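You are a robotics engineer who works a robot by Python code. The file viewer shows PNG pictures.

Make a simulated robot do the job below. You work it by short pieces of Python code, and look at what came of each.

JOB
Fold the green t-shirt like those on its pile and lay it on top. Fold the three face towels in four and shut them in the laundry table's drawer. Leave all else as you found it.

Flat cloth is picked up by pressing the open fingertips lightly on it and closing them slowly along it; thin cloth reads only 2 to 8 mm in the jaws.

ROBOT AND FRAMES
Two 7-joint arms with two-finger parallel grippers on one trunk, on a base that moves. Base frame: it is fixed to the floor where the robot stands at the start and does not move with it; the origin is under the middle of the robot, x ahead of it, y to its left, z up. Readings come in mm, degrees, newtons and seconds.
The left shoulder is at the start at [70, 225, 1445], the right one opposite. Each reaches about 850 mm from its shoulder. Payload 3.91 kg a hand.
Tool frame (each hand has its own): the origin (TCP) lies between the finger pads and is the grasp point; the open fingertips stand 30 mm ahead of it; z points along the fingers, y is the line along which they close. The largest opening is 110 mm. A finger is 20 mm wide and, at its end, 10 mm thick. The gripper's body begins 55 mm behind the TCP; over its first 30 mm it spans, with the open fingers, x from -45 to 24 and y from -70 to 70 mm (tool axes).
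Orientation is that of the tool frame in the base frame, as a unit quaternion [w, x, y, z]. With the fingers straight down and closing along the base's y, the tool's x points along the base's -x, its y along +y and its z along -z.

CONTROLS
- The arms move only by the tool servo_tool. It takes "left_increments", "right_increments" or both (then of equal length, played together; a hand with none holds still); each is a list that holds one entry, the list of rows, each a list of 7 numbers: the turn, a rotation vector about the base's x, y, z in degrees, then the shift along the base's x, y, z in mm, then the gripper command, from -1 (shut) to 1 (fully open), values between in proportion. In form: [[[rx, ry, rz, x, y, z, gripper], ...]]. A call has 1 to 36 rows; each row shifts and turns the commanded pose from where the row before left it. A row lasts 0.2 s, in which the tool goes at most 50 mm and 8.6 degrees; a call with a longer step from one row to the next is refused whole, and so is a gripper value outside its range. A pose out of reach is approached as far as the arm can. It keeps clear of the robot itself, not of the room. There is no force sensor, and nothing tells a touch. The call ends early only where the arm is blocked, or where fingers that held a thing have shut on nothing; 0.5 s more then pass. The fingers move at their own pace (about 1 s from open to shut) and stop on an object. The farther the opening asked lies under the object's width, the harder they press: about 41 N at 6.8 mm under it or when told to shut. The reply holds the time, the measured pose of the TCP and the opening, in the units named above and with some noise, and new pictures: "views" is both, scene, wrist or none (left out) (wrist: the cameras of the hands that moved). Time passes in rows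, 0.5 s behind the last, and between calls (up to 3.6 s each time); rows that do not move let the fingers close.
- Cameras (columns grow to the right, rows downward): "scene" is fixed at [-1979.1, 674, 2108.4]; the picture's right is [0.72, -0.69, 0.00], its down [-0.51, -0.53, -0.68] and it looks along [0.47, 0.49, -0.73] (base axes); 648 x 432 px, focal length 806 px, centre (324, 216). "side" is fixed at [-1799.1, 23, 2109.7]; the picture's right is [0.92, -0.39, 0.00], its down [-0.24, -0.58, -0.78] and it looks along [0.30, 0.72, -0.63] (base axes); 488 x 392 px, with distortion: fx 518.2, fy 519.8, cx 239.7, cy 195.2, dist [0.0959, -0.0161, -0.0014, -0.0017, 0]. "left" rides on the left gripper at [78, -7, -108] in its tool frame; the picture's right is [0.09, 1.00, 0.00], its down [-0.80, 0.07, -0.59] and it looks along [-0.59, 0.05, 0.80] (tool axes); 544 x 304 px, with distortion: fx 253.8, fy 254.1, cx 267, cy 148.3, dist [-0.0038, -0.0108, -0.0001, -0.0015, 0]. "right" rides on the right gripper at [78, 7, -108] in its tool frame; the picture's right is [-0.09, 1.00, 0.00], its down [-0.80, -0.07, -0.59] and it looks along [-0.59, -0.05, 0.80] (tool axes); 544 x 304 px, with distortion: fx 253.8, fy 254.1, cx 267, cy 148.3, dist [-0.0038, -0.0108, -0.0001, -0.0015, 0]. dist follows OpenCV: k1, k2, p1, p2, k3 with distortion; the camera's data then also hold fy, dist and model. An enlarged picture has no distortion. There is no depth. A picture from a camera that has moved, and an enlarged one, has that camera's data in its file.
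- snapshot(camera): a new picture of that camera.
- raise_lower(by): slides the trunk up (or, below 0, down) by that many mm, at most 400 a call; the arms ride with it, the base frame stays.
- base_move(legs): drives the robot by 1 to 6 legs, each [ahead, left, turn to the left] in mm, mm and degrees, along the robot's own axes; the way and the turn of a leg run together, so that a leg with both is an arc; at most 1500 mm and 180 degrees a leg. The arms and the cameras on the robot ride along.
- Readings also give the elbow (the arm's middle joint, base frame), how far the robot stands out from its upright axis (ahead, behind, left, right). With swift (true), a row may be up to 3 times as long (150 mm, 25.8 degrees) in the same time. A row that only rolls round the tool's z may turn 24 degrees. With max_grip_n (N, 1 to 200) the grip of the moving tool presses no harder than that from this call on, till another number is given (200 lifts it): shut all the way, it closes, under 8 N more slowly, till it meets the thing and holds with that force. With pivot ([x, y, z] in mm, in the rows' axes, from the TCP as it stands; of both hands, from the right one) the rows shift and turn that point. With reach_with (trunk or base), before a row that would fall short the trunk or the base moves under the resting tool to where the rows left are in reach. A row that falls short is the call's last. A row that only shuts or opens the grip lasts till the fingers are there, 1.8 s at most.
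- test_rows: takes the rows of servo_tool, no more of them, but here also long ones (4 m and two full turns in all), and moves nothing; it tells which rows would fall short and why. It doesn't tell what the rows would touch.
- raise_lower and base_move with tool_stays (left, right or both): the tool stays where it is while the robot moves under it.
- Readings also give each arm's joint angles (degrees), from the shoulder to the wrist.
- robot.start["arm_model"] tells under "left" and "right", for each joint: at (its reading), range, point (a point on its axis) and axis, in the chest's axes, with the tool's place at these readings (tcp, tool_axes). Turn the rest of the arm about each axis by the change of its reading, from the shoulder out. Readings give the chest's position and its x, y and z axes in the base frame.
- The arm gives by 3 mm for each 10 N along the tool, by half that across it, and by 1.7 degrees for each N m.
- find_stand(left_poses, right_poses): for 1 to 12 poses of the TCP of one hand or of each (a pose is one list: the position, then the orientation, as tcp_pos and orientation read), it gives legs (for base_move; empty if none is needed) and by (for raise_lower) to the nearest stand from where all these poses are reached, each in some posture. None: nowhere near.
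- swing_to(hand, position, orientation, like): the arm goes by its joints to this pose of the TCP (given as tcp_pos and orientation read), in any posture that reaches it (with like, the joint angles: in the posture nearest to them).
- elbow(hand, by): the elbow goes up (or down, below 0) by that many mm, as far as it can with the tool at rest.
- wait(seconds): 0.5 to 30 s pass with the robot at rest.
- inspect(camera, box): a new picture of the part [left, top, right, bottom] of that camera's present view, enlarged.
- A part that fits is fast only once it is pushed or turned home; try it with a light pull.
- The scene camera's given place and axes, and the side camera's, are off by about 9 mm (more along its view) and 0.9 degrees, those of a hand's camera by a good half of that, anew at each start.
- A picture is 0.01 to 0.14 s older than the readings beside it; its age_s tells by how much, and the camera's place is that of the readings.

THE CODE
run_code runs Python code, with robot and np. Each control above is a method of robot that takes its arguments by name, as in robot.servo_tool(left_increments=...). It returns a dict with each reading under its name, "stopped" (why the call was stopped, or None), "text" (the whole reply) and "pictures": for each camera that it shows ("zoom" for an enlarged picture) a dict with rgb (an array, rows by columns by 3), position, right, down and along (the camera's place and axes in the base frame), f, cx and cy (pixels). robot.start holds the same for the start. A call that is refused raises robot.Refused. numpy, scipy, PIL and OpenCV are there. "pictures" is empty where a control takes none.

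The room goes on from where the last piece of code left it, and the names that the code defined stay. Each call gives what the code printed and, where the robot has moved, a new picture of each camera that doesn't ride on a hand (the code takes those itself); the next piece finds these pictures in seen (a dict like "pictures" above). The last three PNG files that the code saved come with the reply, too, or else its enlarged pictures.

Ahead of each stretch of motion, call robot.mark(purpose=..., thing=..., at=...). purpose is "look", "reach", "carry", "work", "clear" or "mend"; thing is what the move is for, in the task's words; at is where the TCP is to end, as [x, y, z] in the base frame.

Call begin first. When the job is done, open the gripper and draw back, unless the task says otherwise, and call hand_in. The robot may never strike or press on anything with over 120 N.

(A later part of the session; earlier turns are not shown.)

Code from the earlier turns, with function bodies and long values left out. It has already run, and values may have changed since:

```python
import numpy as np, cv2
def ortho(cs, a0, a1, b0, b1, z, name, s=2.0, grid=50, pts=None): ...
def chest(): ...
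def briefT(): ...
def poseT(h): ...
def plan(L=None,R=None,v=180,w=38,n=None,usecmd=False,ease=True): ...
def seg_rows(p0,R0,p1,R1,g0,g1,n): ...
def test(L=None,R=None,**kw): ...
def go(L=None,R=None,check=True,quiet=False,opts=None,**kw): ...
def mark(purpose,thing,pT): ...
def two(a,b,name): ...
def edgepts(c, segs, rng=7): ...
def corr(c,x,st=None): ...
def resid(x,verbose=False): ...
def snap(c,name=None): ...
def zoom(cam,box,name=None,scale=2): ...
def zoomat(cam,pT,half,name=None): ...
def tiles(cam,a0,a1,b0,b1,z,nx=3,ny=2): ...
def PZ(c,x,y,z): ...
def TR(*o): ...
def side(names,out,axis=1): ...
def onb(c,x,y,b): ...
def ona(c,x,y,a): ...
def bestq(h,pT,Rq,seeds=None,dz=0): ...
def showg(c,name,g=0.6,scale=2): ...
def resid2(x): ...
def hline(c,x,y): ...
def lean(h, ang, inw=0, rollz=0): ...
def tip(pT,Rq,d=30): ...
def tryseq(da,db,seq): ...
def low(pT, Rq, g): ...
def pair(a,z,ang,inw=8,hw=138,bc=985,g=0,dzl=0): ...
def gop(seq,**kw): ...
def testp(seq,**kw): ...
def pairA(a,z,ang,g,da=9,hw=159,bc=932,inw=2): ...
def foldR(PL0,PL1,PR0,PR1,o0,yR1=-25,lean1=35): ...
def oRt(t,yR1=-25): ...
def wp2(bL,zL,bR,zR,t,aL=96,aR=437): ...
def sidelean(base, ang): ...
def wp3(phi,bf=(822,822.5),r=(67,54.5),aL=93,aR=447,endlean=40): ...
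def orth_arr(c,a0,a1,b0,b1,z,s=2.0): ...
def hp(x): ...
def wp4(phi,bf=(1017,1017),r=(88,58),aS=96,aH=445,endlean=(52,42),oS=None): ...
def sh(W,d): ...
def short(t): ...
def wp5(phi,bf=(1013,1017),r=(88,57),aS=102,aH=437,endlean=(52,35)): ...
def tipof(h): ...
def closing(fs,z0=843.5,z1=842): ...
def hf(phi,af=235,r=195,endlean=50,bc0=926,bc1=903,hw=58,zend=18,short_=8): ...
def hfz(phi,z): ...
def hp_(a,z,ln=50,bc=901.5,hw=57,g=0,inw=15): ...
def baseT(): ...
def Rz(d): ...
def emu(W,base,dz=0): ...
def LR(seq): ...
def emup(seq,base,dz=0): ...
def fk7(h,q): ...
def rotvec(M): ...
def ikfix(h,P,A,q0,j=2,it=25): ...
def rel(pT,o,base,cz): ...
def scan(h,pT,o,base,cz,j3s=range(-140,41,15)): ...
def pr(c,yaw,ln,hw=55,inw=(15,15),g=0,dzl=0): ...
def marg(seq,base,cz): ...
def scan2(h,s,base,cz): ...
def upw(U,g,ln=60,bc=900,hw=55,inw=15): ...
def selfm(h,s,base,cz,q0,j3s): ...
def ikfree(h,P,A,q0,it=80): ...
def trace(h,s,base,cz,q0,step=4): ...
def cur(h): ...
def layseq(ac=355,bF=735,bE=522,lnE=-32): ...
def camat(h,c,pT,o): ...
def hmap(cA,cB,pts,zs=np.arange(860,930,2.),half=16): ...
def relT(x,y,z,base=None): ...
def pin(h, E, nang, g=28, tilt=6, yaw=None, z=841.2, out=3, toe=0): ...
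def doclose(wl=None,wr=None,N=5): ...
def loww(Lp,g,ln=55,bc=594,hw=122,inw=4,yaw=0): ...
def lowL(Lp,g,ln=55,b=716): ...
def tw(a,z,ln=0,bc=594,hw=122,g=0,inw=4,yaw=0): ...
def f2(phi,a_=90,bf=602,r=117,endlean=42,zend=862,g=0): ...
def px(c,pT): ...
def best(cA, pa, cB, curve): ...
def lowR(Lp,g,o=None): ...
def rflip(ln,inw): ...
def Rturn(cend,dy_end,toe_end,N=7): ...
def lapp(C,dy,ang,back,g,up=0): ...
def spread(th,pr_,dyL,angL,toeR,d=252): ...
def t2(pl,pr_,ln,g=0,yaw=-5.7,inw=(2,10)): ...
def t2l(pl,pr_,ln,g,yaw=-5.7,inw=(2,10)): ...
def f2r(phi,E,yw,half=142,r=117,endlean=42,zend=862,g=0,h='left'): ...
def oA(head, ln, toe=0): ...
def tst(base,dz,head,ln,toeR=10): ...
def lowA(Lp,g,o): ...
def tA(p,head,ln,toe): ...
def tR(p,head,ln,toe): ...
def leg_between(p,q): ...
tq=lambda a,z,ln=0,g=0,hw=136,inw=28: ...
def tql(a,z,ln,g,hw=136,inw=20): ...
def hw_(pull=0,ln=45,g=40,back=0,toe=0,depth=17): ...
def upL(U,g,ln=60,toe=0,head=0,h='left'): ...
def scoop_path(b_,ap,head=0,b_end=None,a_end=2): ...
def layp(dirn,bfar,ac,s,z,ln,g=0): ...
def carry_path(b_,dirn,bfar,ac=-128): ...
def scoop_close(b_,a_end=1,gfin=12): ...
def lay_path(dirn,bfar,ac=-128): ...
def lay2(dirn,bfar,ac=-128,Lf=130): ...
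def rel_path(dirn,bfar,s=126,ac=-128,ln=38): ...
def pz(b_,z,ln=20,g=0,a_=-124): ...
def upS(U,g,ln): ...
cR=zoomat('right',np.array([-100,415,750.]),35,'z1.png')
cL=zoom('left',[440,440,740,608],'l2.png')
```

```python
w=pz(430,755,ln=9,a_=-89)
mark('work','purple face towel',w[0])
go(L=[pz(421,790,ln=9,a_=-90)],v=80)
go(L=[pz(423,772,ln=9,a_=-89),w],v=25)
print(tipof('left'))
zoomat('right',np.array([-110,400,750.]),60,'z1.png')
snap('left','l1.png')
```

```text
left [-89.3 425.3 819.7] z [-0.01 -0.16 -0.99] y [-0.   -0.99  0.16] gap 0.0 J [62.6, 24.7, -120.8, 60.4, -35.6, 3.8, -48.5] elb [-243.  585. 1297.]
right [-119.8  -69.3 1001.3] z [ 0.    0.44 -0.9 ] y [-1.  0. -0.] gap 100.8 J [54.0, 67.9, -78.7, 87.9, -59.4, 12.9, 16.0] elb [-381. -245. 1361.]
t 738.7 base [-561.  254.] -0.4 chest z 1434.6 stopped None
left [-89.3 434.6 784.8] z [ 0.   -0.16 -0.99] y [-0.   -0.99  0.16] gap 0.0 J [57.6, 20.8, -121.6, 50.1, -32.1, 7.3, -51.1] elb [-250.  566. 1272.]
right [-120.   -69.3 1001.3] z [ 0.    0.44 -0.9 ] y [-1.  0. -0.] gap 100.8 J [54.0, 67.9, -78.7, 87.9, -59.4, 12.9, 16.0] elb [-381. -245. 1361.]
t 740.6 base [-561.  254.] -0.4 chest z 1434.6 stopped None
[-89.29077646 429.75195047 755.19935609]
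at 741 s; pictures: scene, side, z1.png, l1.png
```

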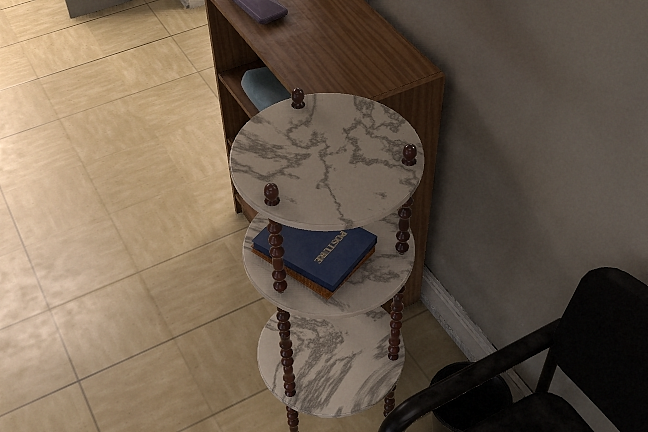

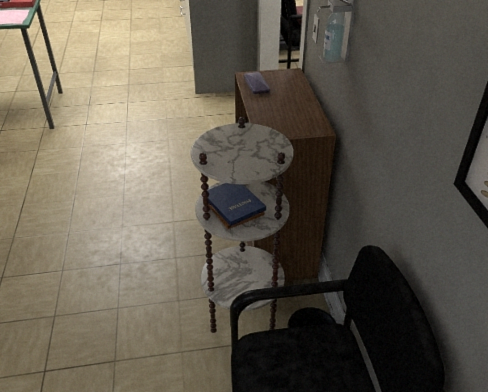

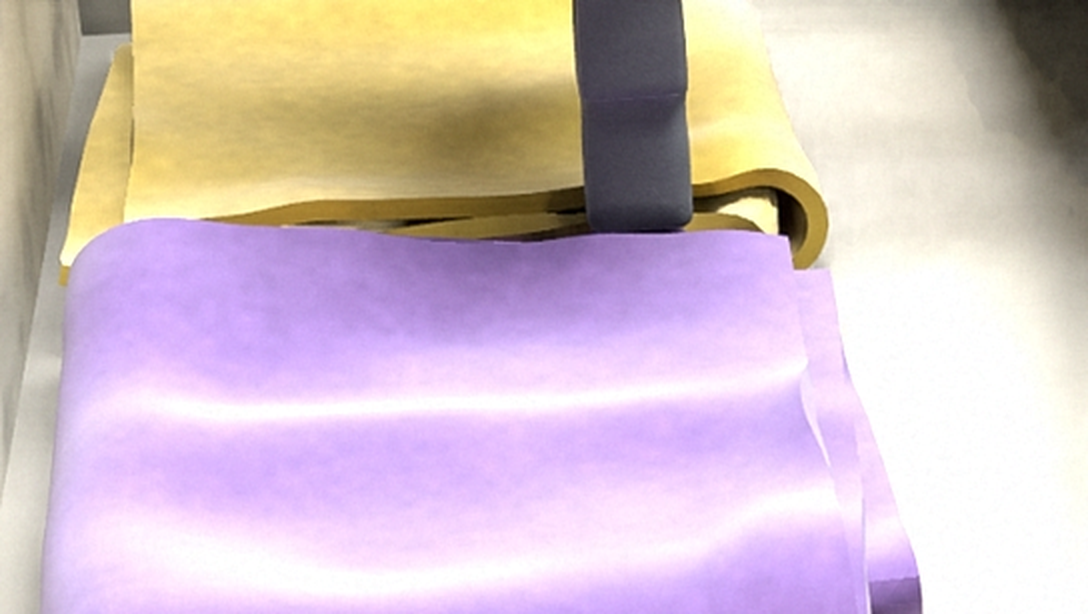

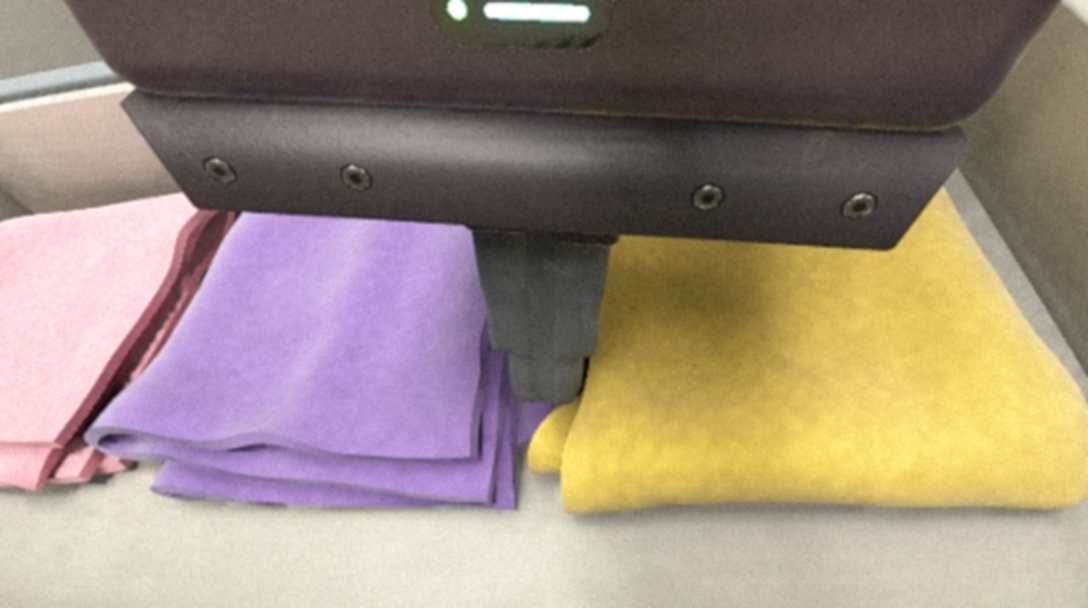

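```python
cL=zoom('left',[400,350,680,530],'l2.png')
cL2=zoom('left',[40,330,560,560],'l3.png')
```

```text
at 741 s; pictures: l2.png, l3.png
```

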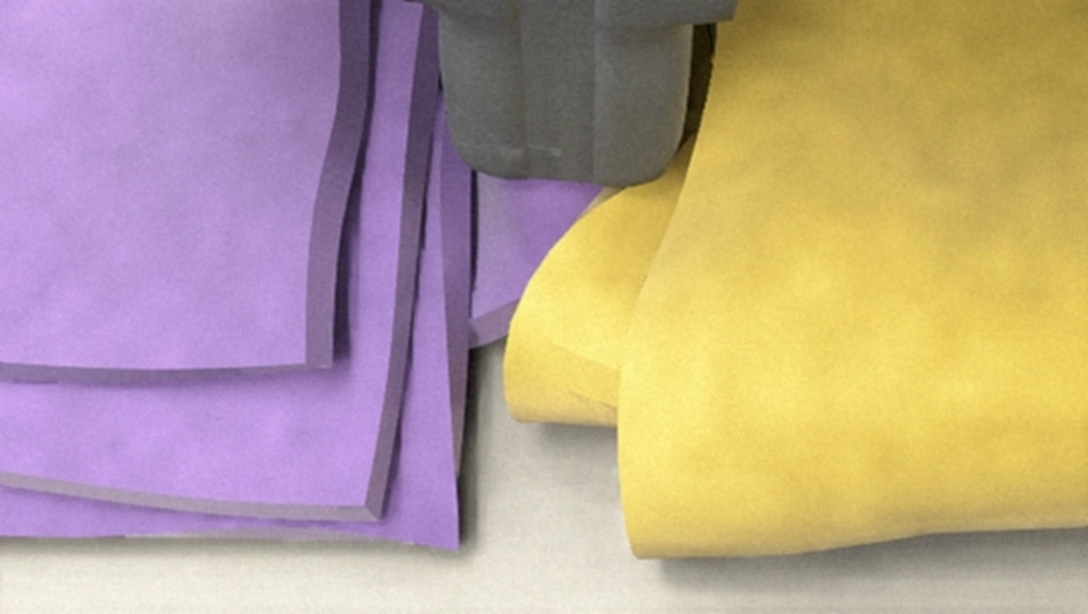

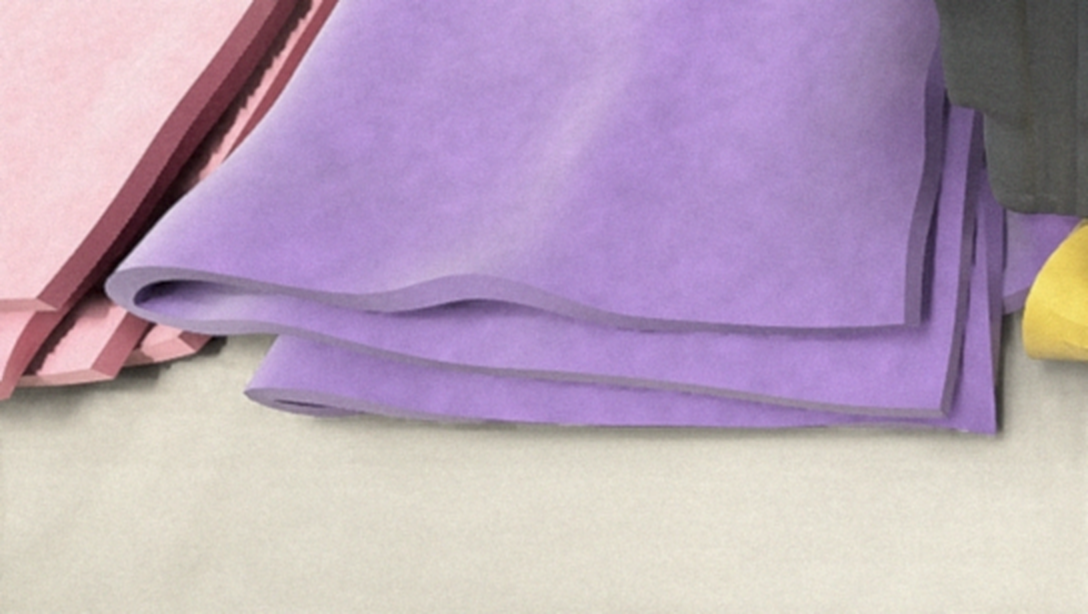

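```python
o=Rz(-90)*lean('left',9,0)
mark('clear','purple face towel',np.array([-110,410,930.]))
go(L=[pz(431,785,ln=9,a_=-89),(np.array([-110,410,930.]),o,30)],v=120)
zoomat('right',np.array([-125,340,750.]),110,'z1.png')
cl=snap('left','l1.png')
ortho([cl],-260,20,60,630,750,'o1.png')
```

```text
left [-109.4  410.9  930.3] z [ 0.   -0.15 -0.99] y [ 0.01 -0.99  0.15] gap 30.0 J [75.9, 36.8, -118.1, 88.3, -45.8, -5.0, -39.4] elb [-245.  641. 1365.]
right [-119.8  -69.  1001.3] z [ 0.    0.44 -0.9 ] y [-1. -0. -0.] gap 100.8 J [53.9, 67.8, -78.7, 87.8, -59.3, 12.9, 15.9] elb [-382. -244. 1361.]
t 742.8 base [-561.  254.] -0.4 chest z 1435.0 stopped None
at 743 s; pictures: scene, side, z1.png, l1.png, o1.png
```

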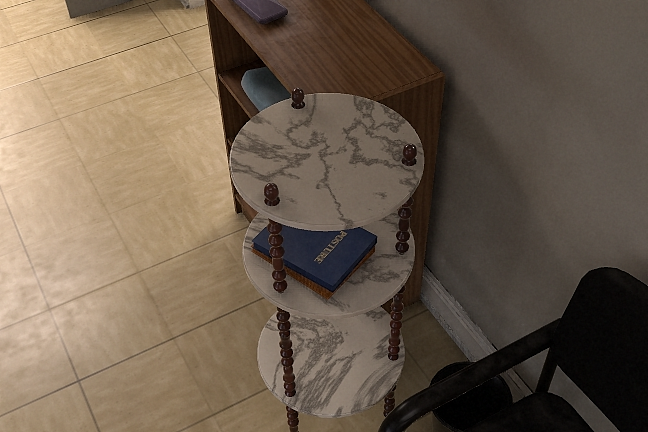

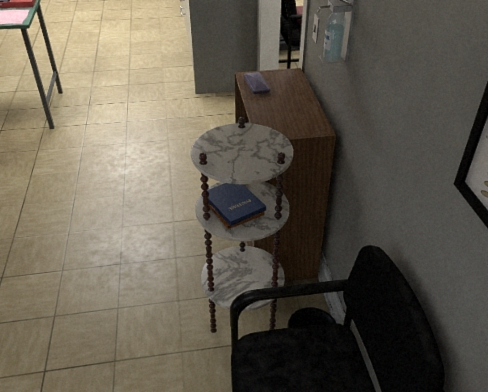

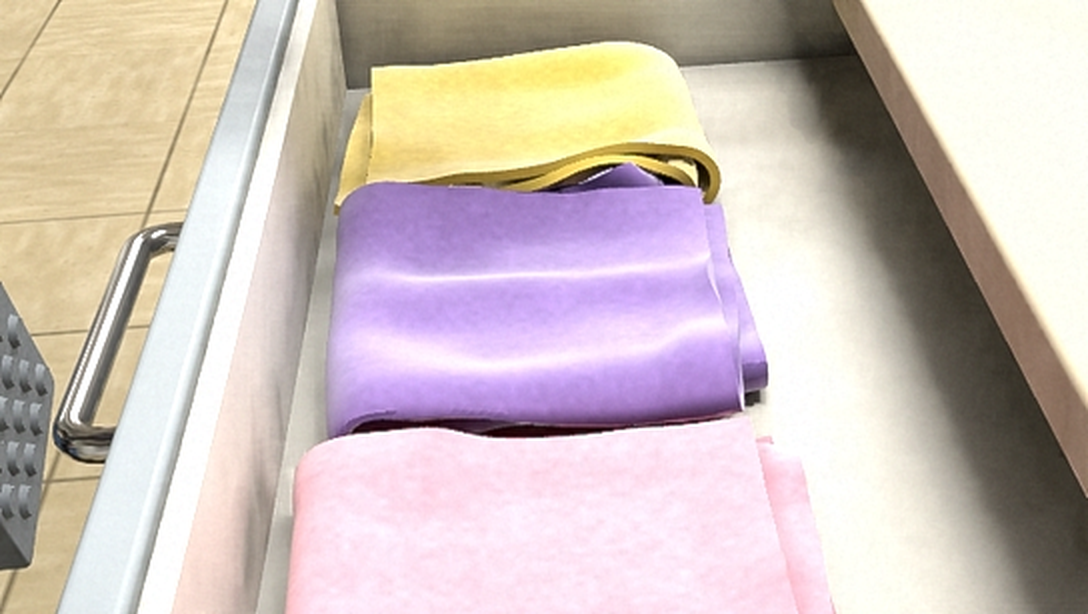

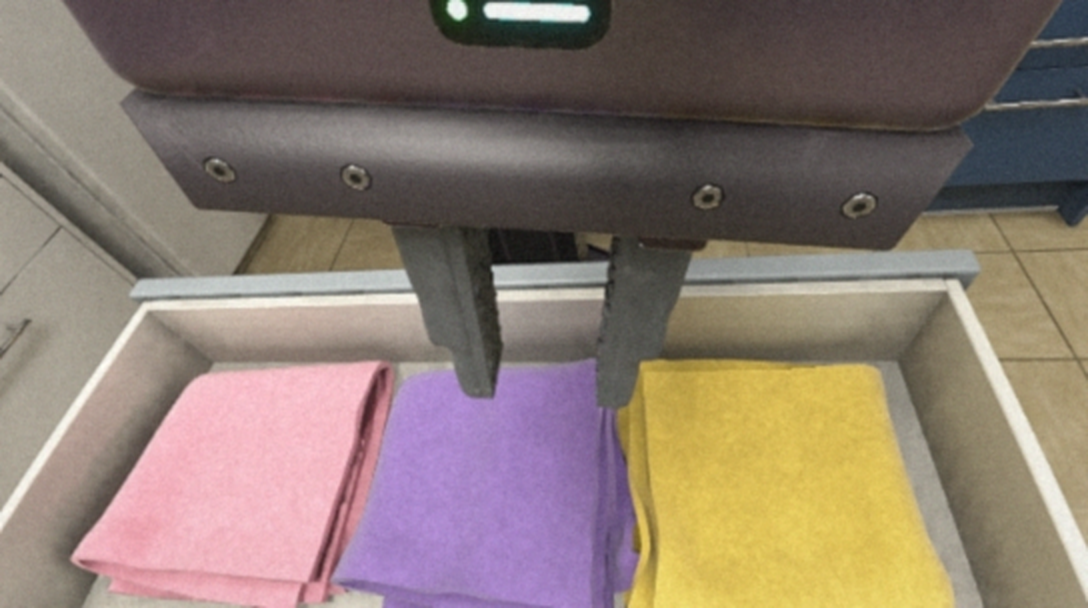

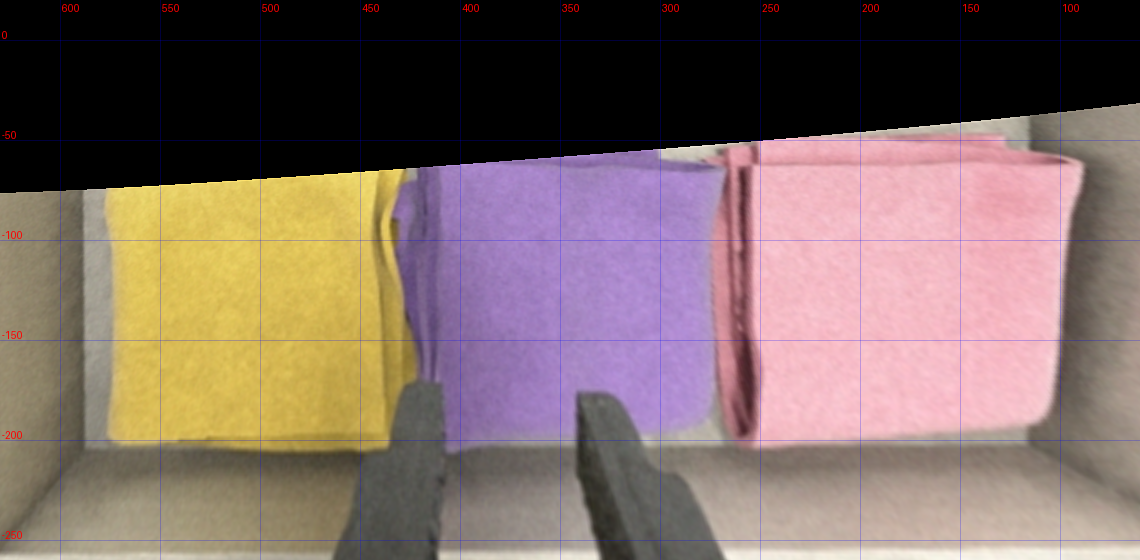

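```python
cR=zoomat('right',np.array([-100,415,750.]),35,'z1.png')
cL=zoom('left',[540,470,740,608],'l2.png')
cB=zoomat('right',np.array([-275,345,750.]),60,'z2.png')
for p in ([-277,276,750],[-277,416,750],[-277,352,750]): print(p,px(cB,np.array(p,float)))
```

```text
[-277, 276, 750] (np.float64(464.0), np.float64(521.0))
[-277, 416, 750] (np.float64(599.0), np.float64(145.0))
[-277, 352, 750] (np.float64(544.0), np.float64(298.0))
at 743 s; pictures: z1.png, l2.png, z2.png
```

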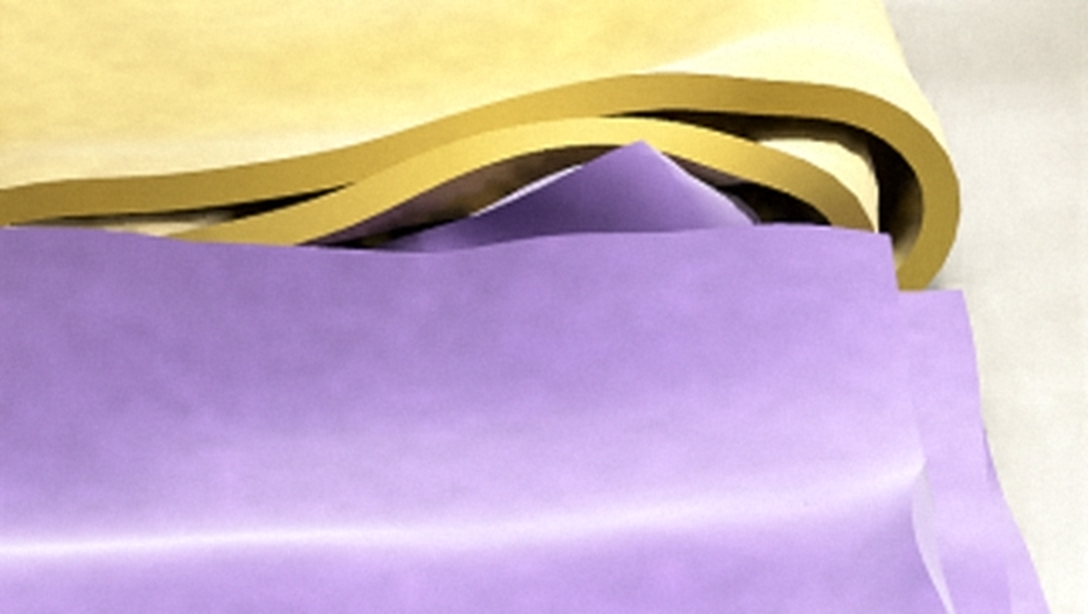

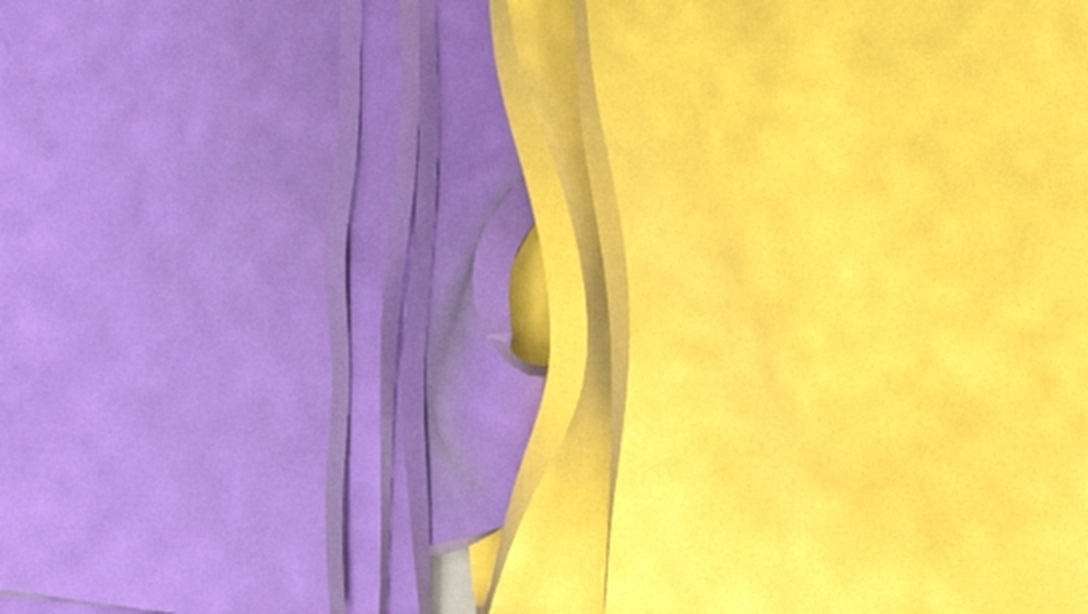

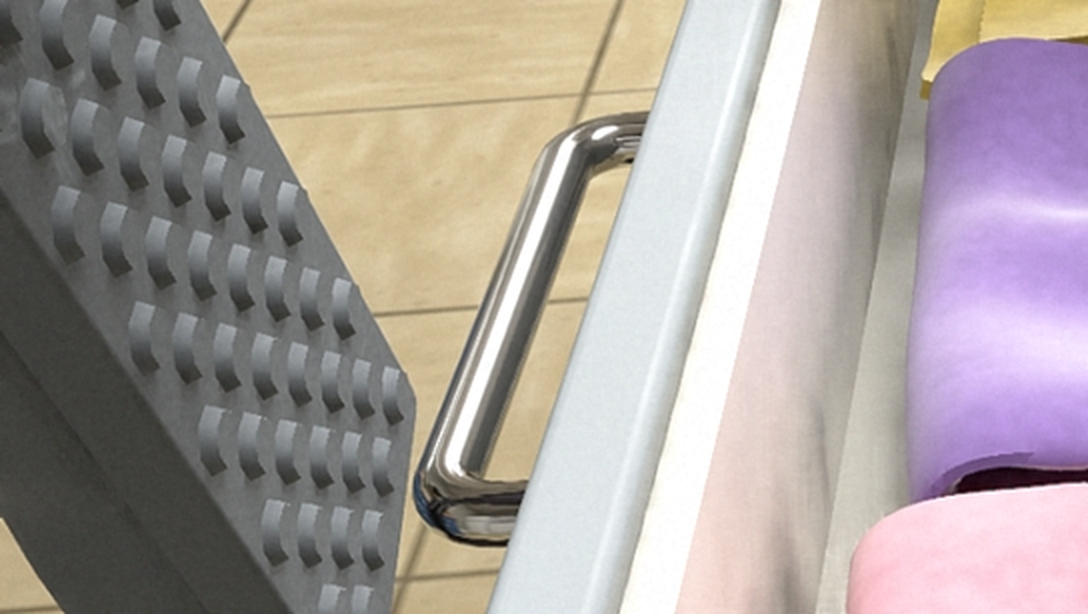

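```python
for x,y in ((517,298),(452,490),(565,160)): print(PZ(cB,x,y,750))
path=[(np.array([-230,395,940.]),Rz(-45)*lean('left',20,0),45),(np.array([-320,370,880.]),lean('left',38,0),40),hw_(246,50,36,45,0,depth=19),hw_(246,50,36,0,0,depth=19),hw_(120,50,36,0,0,depth=19),hw_(0,50,36,0,0,depth=19),hw_(0,50,36,70,0,depth=19)]
for p in path: print(np.round(p[0]))
print(short(test(L=path)))
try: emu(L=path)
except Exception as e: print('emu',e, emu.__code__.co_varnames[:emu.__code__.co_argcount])
```

```text
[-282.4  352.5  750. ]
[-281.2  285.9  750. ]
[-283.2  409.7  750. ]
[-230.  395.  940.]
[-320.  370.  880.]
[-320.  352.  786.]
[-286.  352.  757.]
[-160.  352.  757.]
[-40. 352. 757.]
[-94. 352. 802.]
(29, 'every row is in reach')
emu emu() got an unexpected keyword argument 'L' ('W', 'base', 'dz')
at 743 s; pictures: scene, side
```

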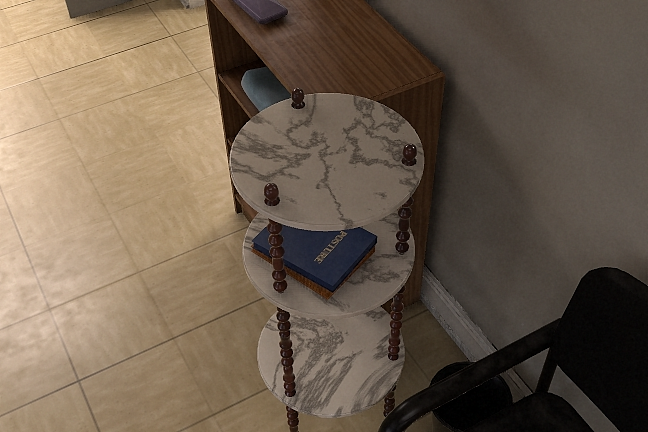

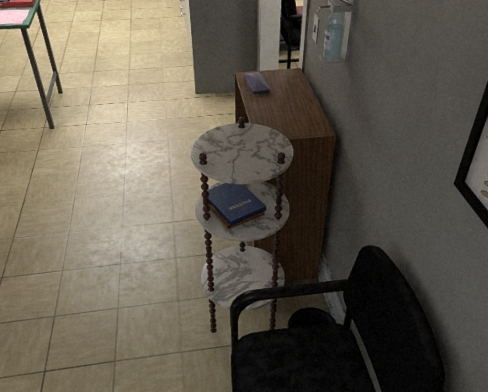

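```python
mark('reach','drawer handle',hw_(249,50,36,0,0,depth=19)[0])
go(L=[(np.array([-230,395,935.]),Rz(-45)*lean('left',20,0),36),(np.array([-315,368,870.]),lean('left',38,0),36),hw_(249,50,36,45,0,depth=19)],v=170)
cl=snap('left','l1.png')
cB=zoomat('right',np.array([-285,345,760.]),60,'z2.png')
cL=zoomat('left',np.array([-280,352,750.]),70,'l2.png')
for p in ([-280,276,750],[-280,416,750],[-280,352,750]): print(p,px(cL,np.array(p,float)),px(cB,np.array(p,float)))
```

```text
left [-323.4  351.8  785.8] z [ 0.77  0.   -0.64] y [ 0.64 -0.    0.77] gap 37.0 J [10.1, 19.3, -118.6, 64.4, 71.3, -43.7, -25.2] elb [-445.  559. 1149.]
right [-119.9  -68.9 1001.3] z [ 0.    0.44 -0.9 ] y [-1. -0. -0.] gap 100.8 J [54.1, 67.4, -78.8, 87.3, -59.5, 12.9, 15.9] elb [-380. -243. 1360.]
t 746.8 base [-561.  254.] -0.4 chest z 1434.8 stopped None
[-280, 276, 750] (np.float64(572.0), np.float64(64.0)) (np.float64(508.0), np.float64(559.0))
[-280, 416, 750] (np.float64(516.0), np.float64(629.0)) (np.float64(646.0), np.float64(182.0))
[-280, 352, 750] (np.float64(548.0), np.float64(306.0)) (np.float64(590.0), np.float64(336.0))
at 747 s; pictures: scene, side, l1.png, z2.png, l2.png
```

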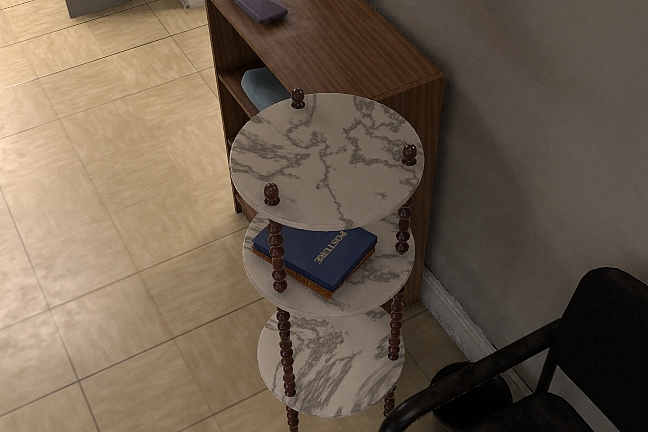

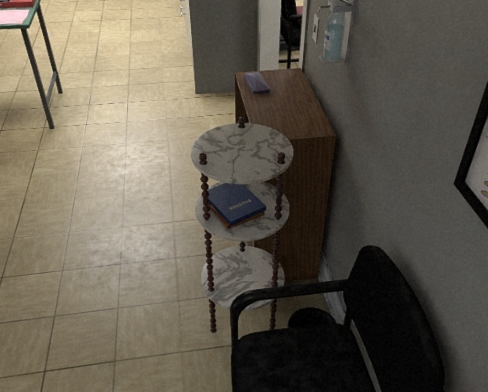

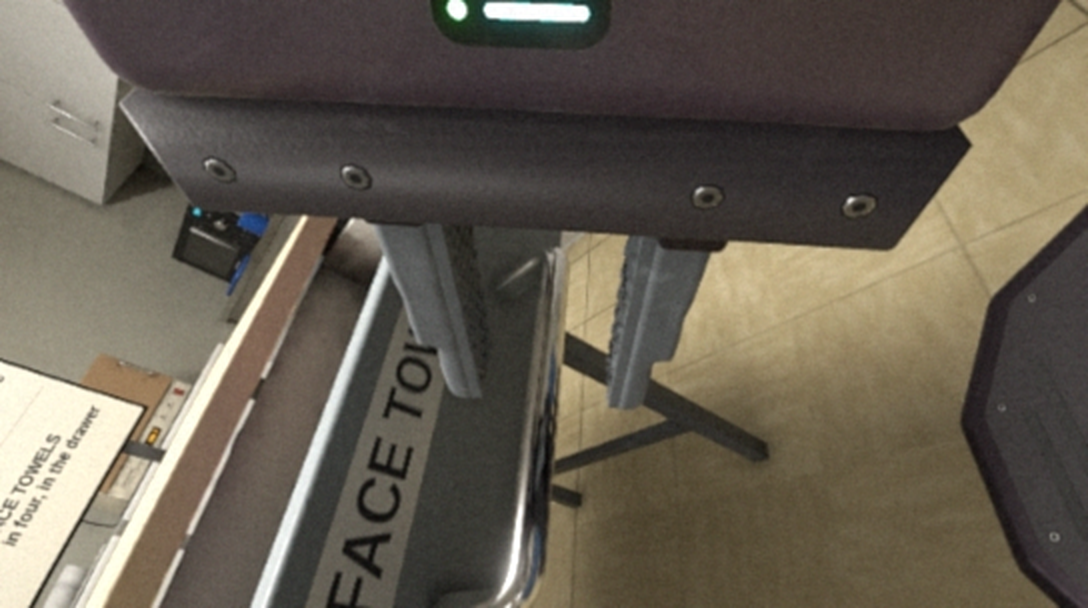

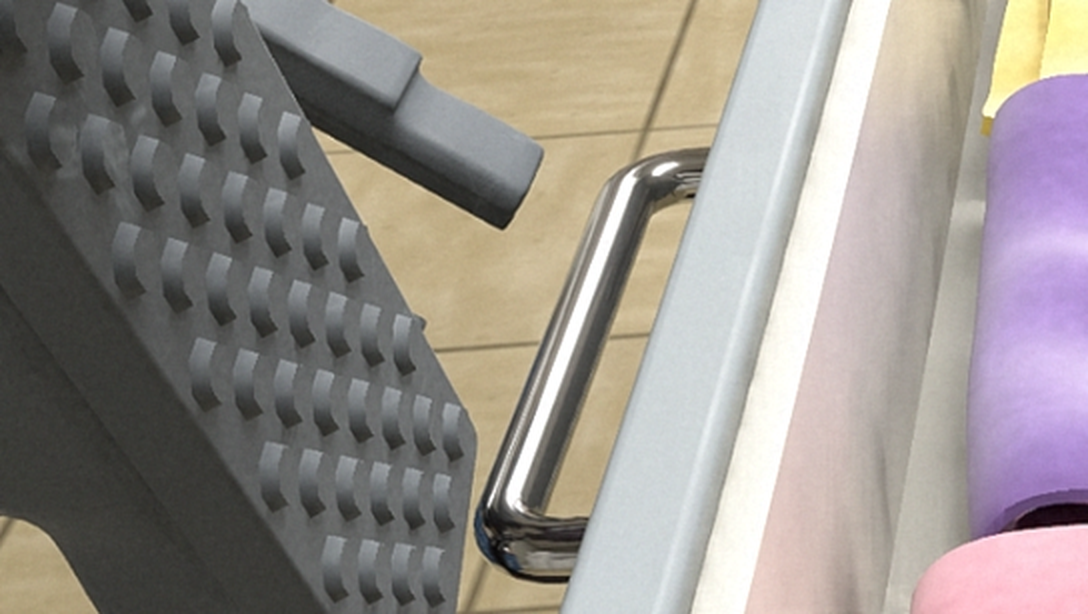

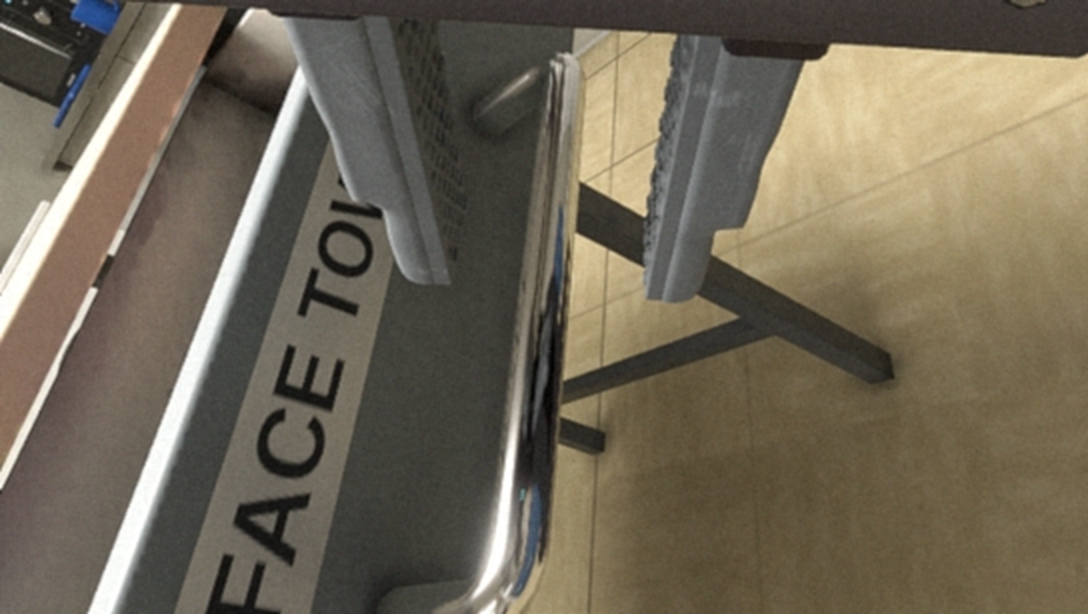

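```python
def hb(pull,g,back=0,dz=1.5):
    p,o,g=hw_(pull,50,g,back,0,depth=19); return (p+[0,0,dz],o,g)
go(L=[hb(249.5,34)],v=60)
go(L=[hb(249.5,0)],n=1,opts={'max_grip_n':22})
cB=zoomat('right',np.array([-275,345,760.]),60,'z2.png')
cL=zoomat('left',np.array([-280,352,750.]),70,'l2.png')
```

```text
left [-289.6  351.7  758.6] z [ 0.77  0.   -0.64] y [ 0.64 -0.    0.77] gap 34.0 J [10.8, 16.8, -114.6, 56.4, 61.8, -40.8, -18.0] elb [-439.  546. 1146.]
right [-120.   -69.2 1001.3] z [ 0.    0.44 -0.9 ] y [-1. -0. -0.] gap 100.8 J [54.1, 67.5, -78.7, 87.4, -59.5, 12.9, 15.9] elb [-380. -243. 1360.]
t 748.1 base [-561.  254.] -0.4 chest z 1434.8 stopped None
Traceback (most recent call last):
  File "code358", line 4, in <module>
    go(L=[hb(249.5,0)],n=1,opts={'max_grip_n':22})
    ~~^^^^^^^^^^^^^^^^^^^^^^^^^^^^^^^^^^^^^^^^^^^^
TypeError: 'int' object is not subscriptable
at 748 s; pictures: scene, side
```

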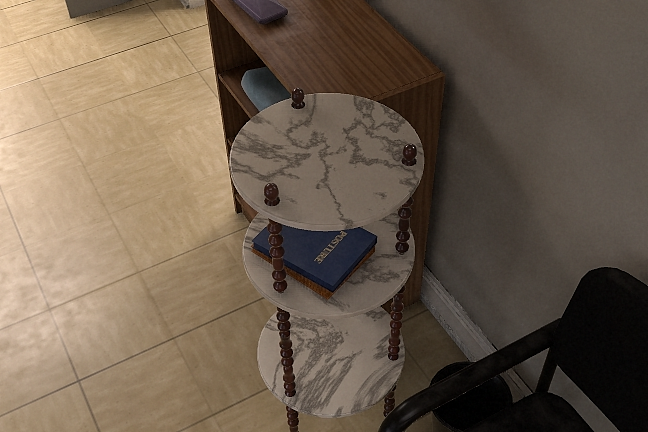

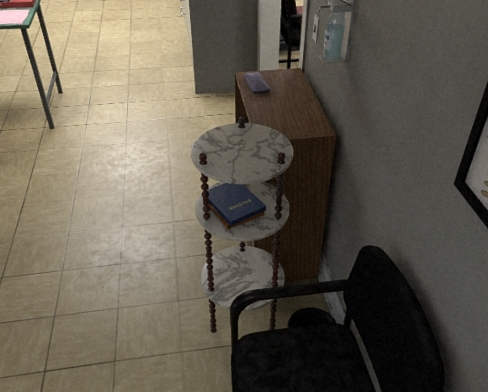

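```python
go(L=[hb(249.5,0)],n=[3],opts={'max_grip_n':22})
cB=zoomat('right',np.array([-275,345,760.]),60,'z2.png')
cL=zoomat('left',np.array([-280,352,750.]),70,'l2.png')
```

```text
left [-288.7  352.3  760.2] z [ 0.77 -0.   -0.64] y [0.64 0.   0.77] gap 12.0 J [10.9, 17.2, -114.5, 56.9, 62.0, -40.5, -17.9] elb [-439.  548. 1147.]
right [-120.1  -69.1 1001.4] z [ 0.    0.44 -0.9 ] y [-1.  0. -0.] gap 100.8 J [54.1, 67.5, -78.8, 87.4, -59.5, 12.9, 15.9] elb [-380. -243. 1360.]
t 749.2 base [-560.  254.] -0.4 chest z 1434.9 stopped None
at 749 s; pictures: scene, side, z2.png, l2.png
```

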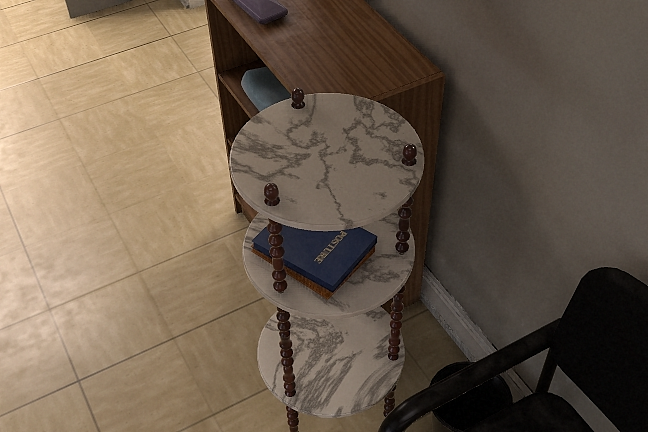

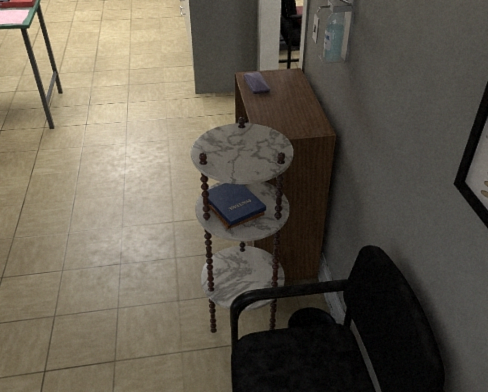

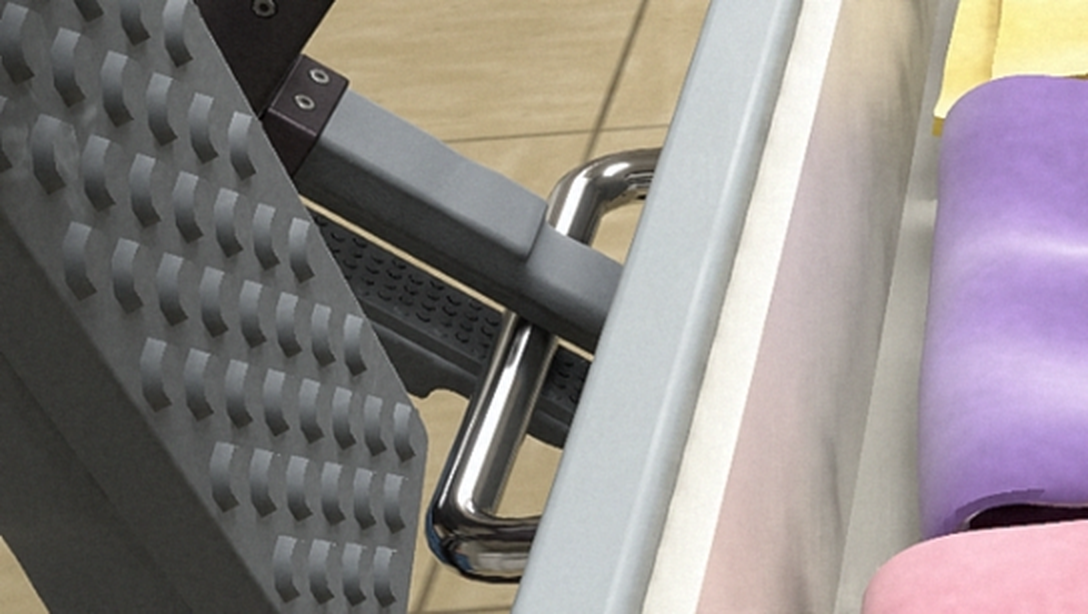

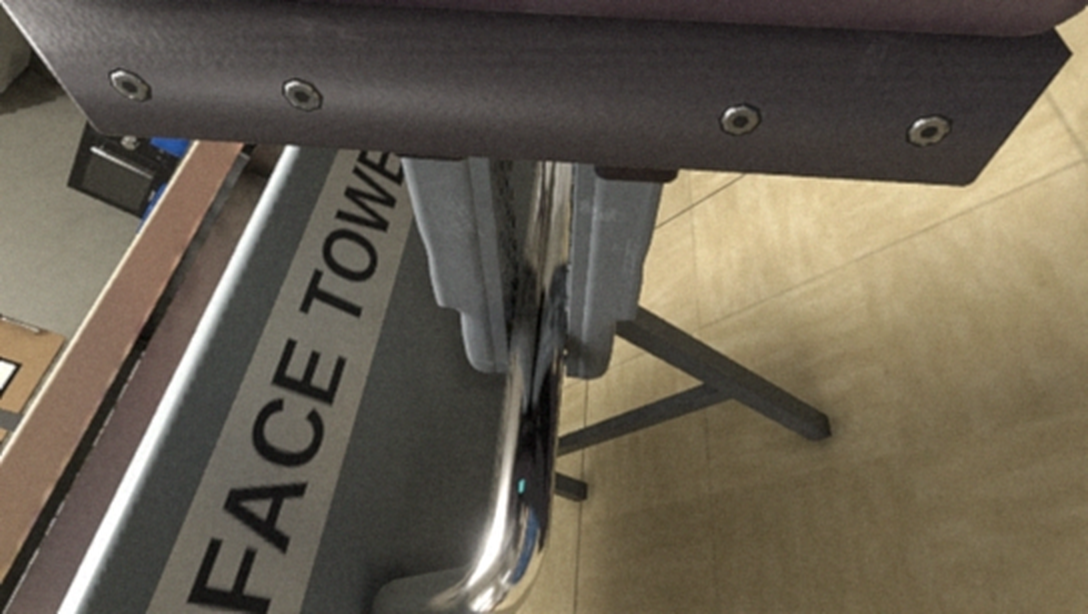

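```python
mark('work','drawer',hb(0,0,dz=2.8)[0])
go(L=[hb(125,0,dz=2.8)],v=70)
cr=snap('right','r1.png')
cB=zoomat('right',np.array([-40,345,760.]),130,'z2.png')
```

```text
left [-167.   352.4  760.2] z [ 0.77 -0.   -0.64] y [0.64 0.   0.77] gap 11.8 J [19.8, 16.9, -105.5, 53.5, 44.0, -36.8, -11.6] elb [-393.  545. 1158.]
right [-120.   -69.2 1001.3] z [ 0.    0.44 -0.9 ] y [-1.  0. -0.] gap 100.8 J [54.1, 67.4, -78.8, 87.3, -59.5, 12.9, 15.9] elb [-380. -243. 1360.]
t 751.5 base [-560.  254.] -0.4 chest z 1434.7 stopped None
at 751 s; pictures: scene, side, r1.png, z2.png
```

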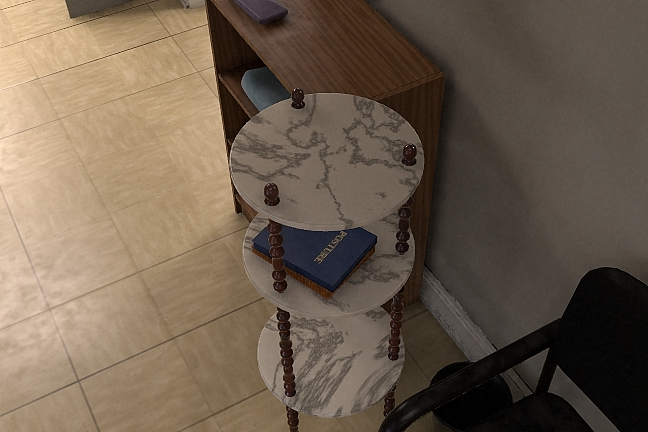

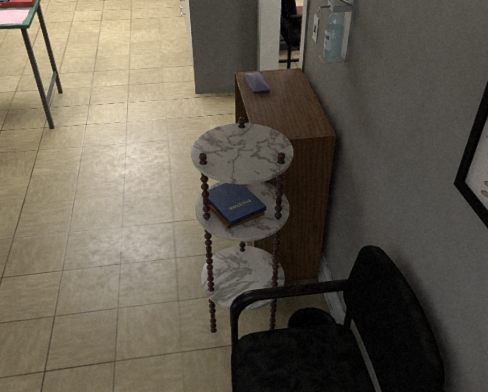

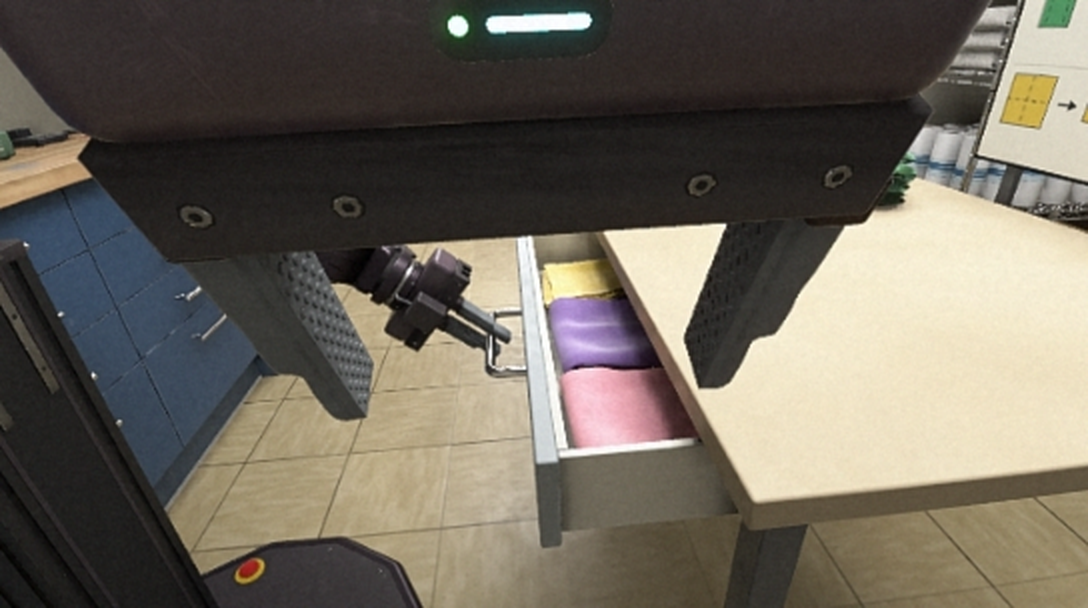

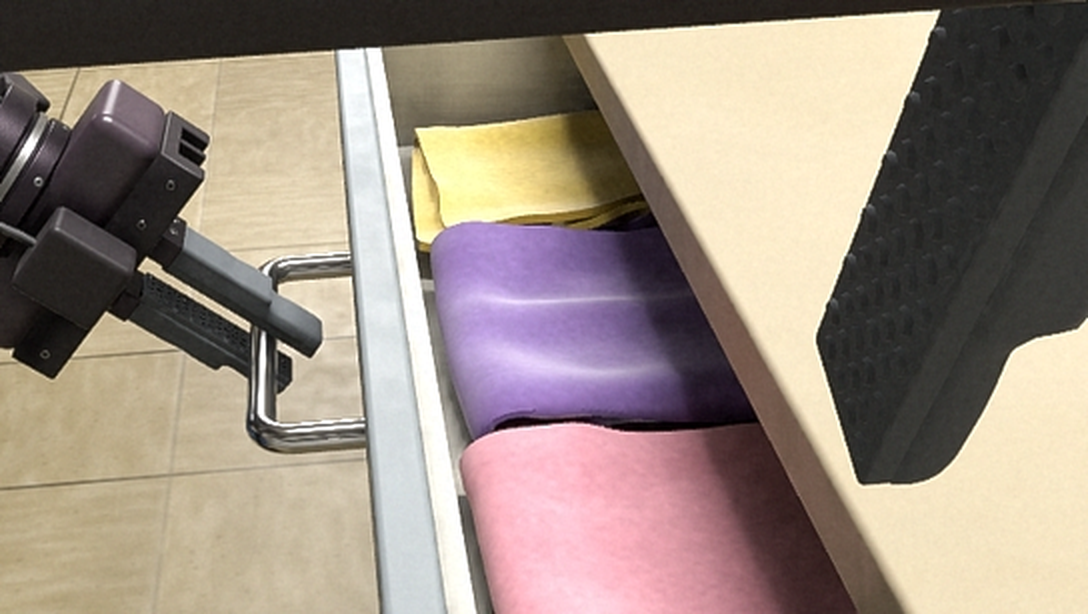

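```python
go(L=[hb(9,0,dz=2.8)],v=70)
print(hb(9,0,dz=2.8)[0])
cB=zoomat('right',np.array([0,90,770.]),60,'z2.png')
cB2=zoomat('right',np.array([-20,345,780.]),100,'z3.png')
cl=snap('left','l1.png')
```

```text
left [-48.3 352.5 760.2] z [ 0.77 -0.   -0.64] y [0.64 0.   0.77] gap 11.8 J [27.4, 8.0, -98.4, 34.6, 27.1, -27.4, -3.9] elb [-352.  498. 1167.]
right [-120.2  -69.1 1001.4] z [ 0.    0.44 -0.9 ] y [-1.  0. -0.] gap 100.8 J [54.1, 67.5, -78.7, 87.5, -59.6, 12.9, 15.9] elb [-381. -244. 1360.]
t 753.6 base [-561.  254.] -0.4 chest z 1434.4 stopped None
[-48.92648887 352.         759.87066371]
at 754 s; pictures: scene, side, z2.png, z3.png, l1.png
```

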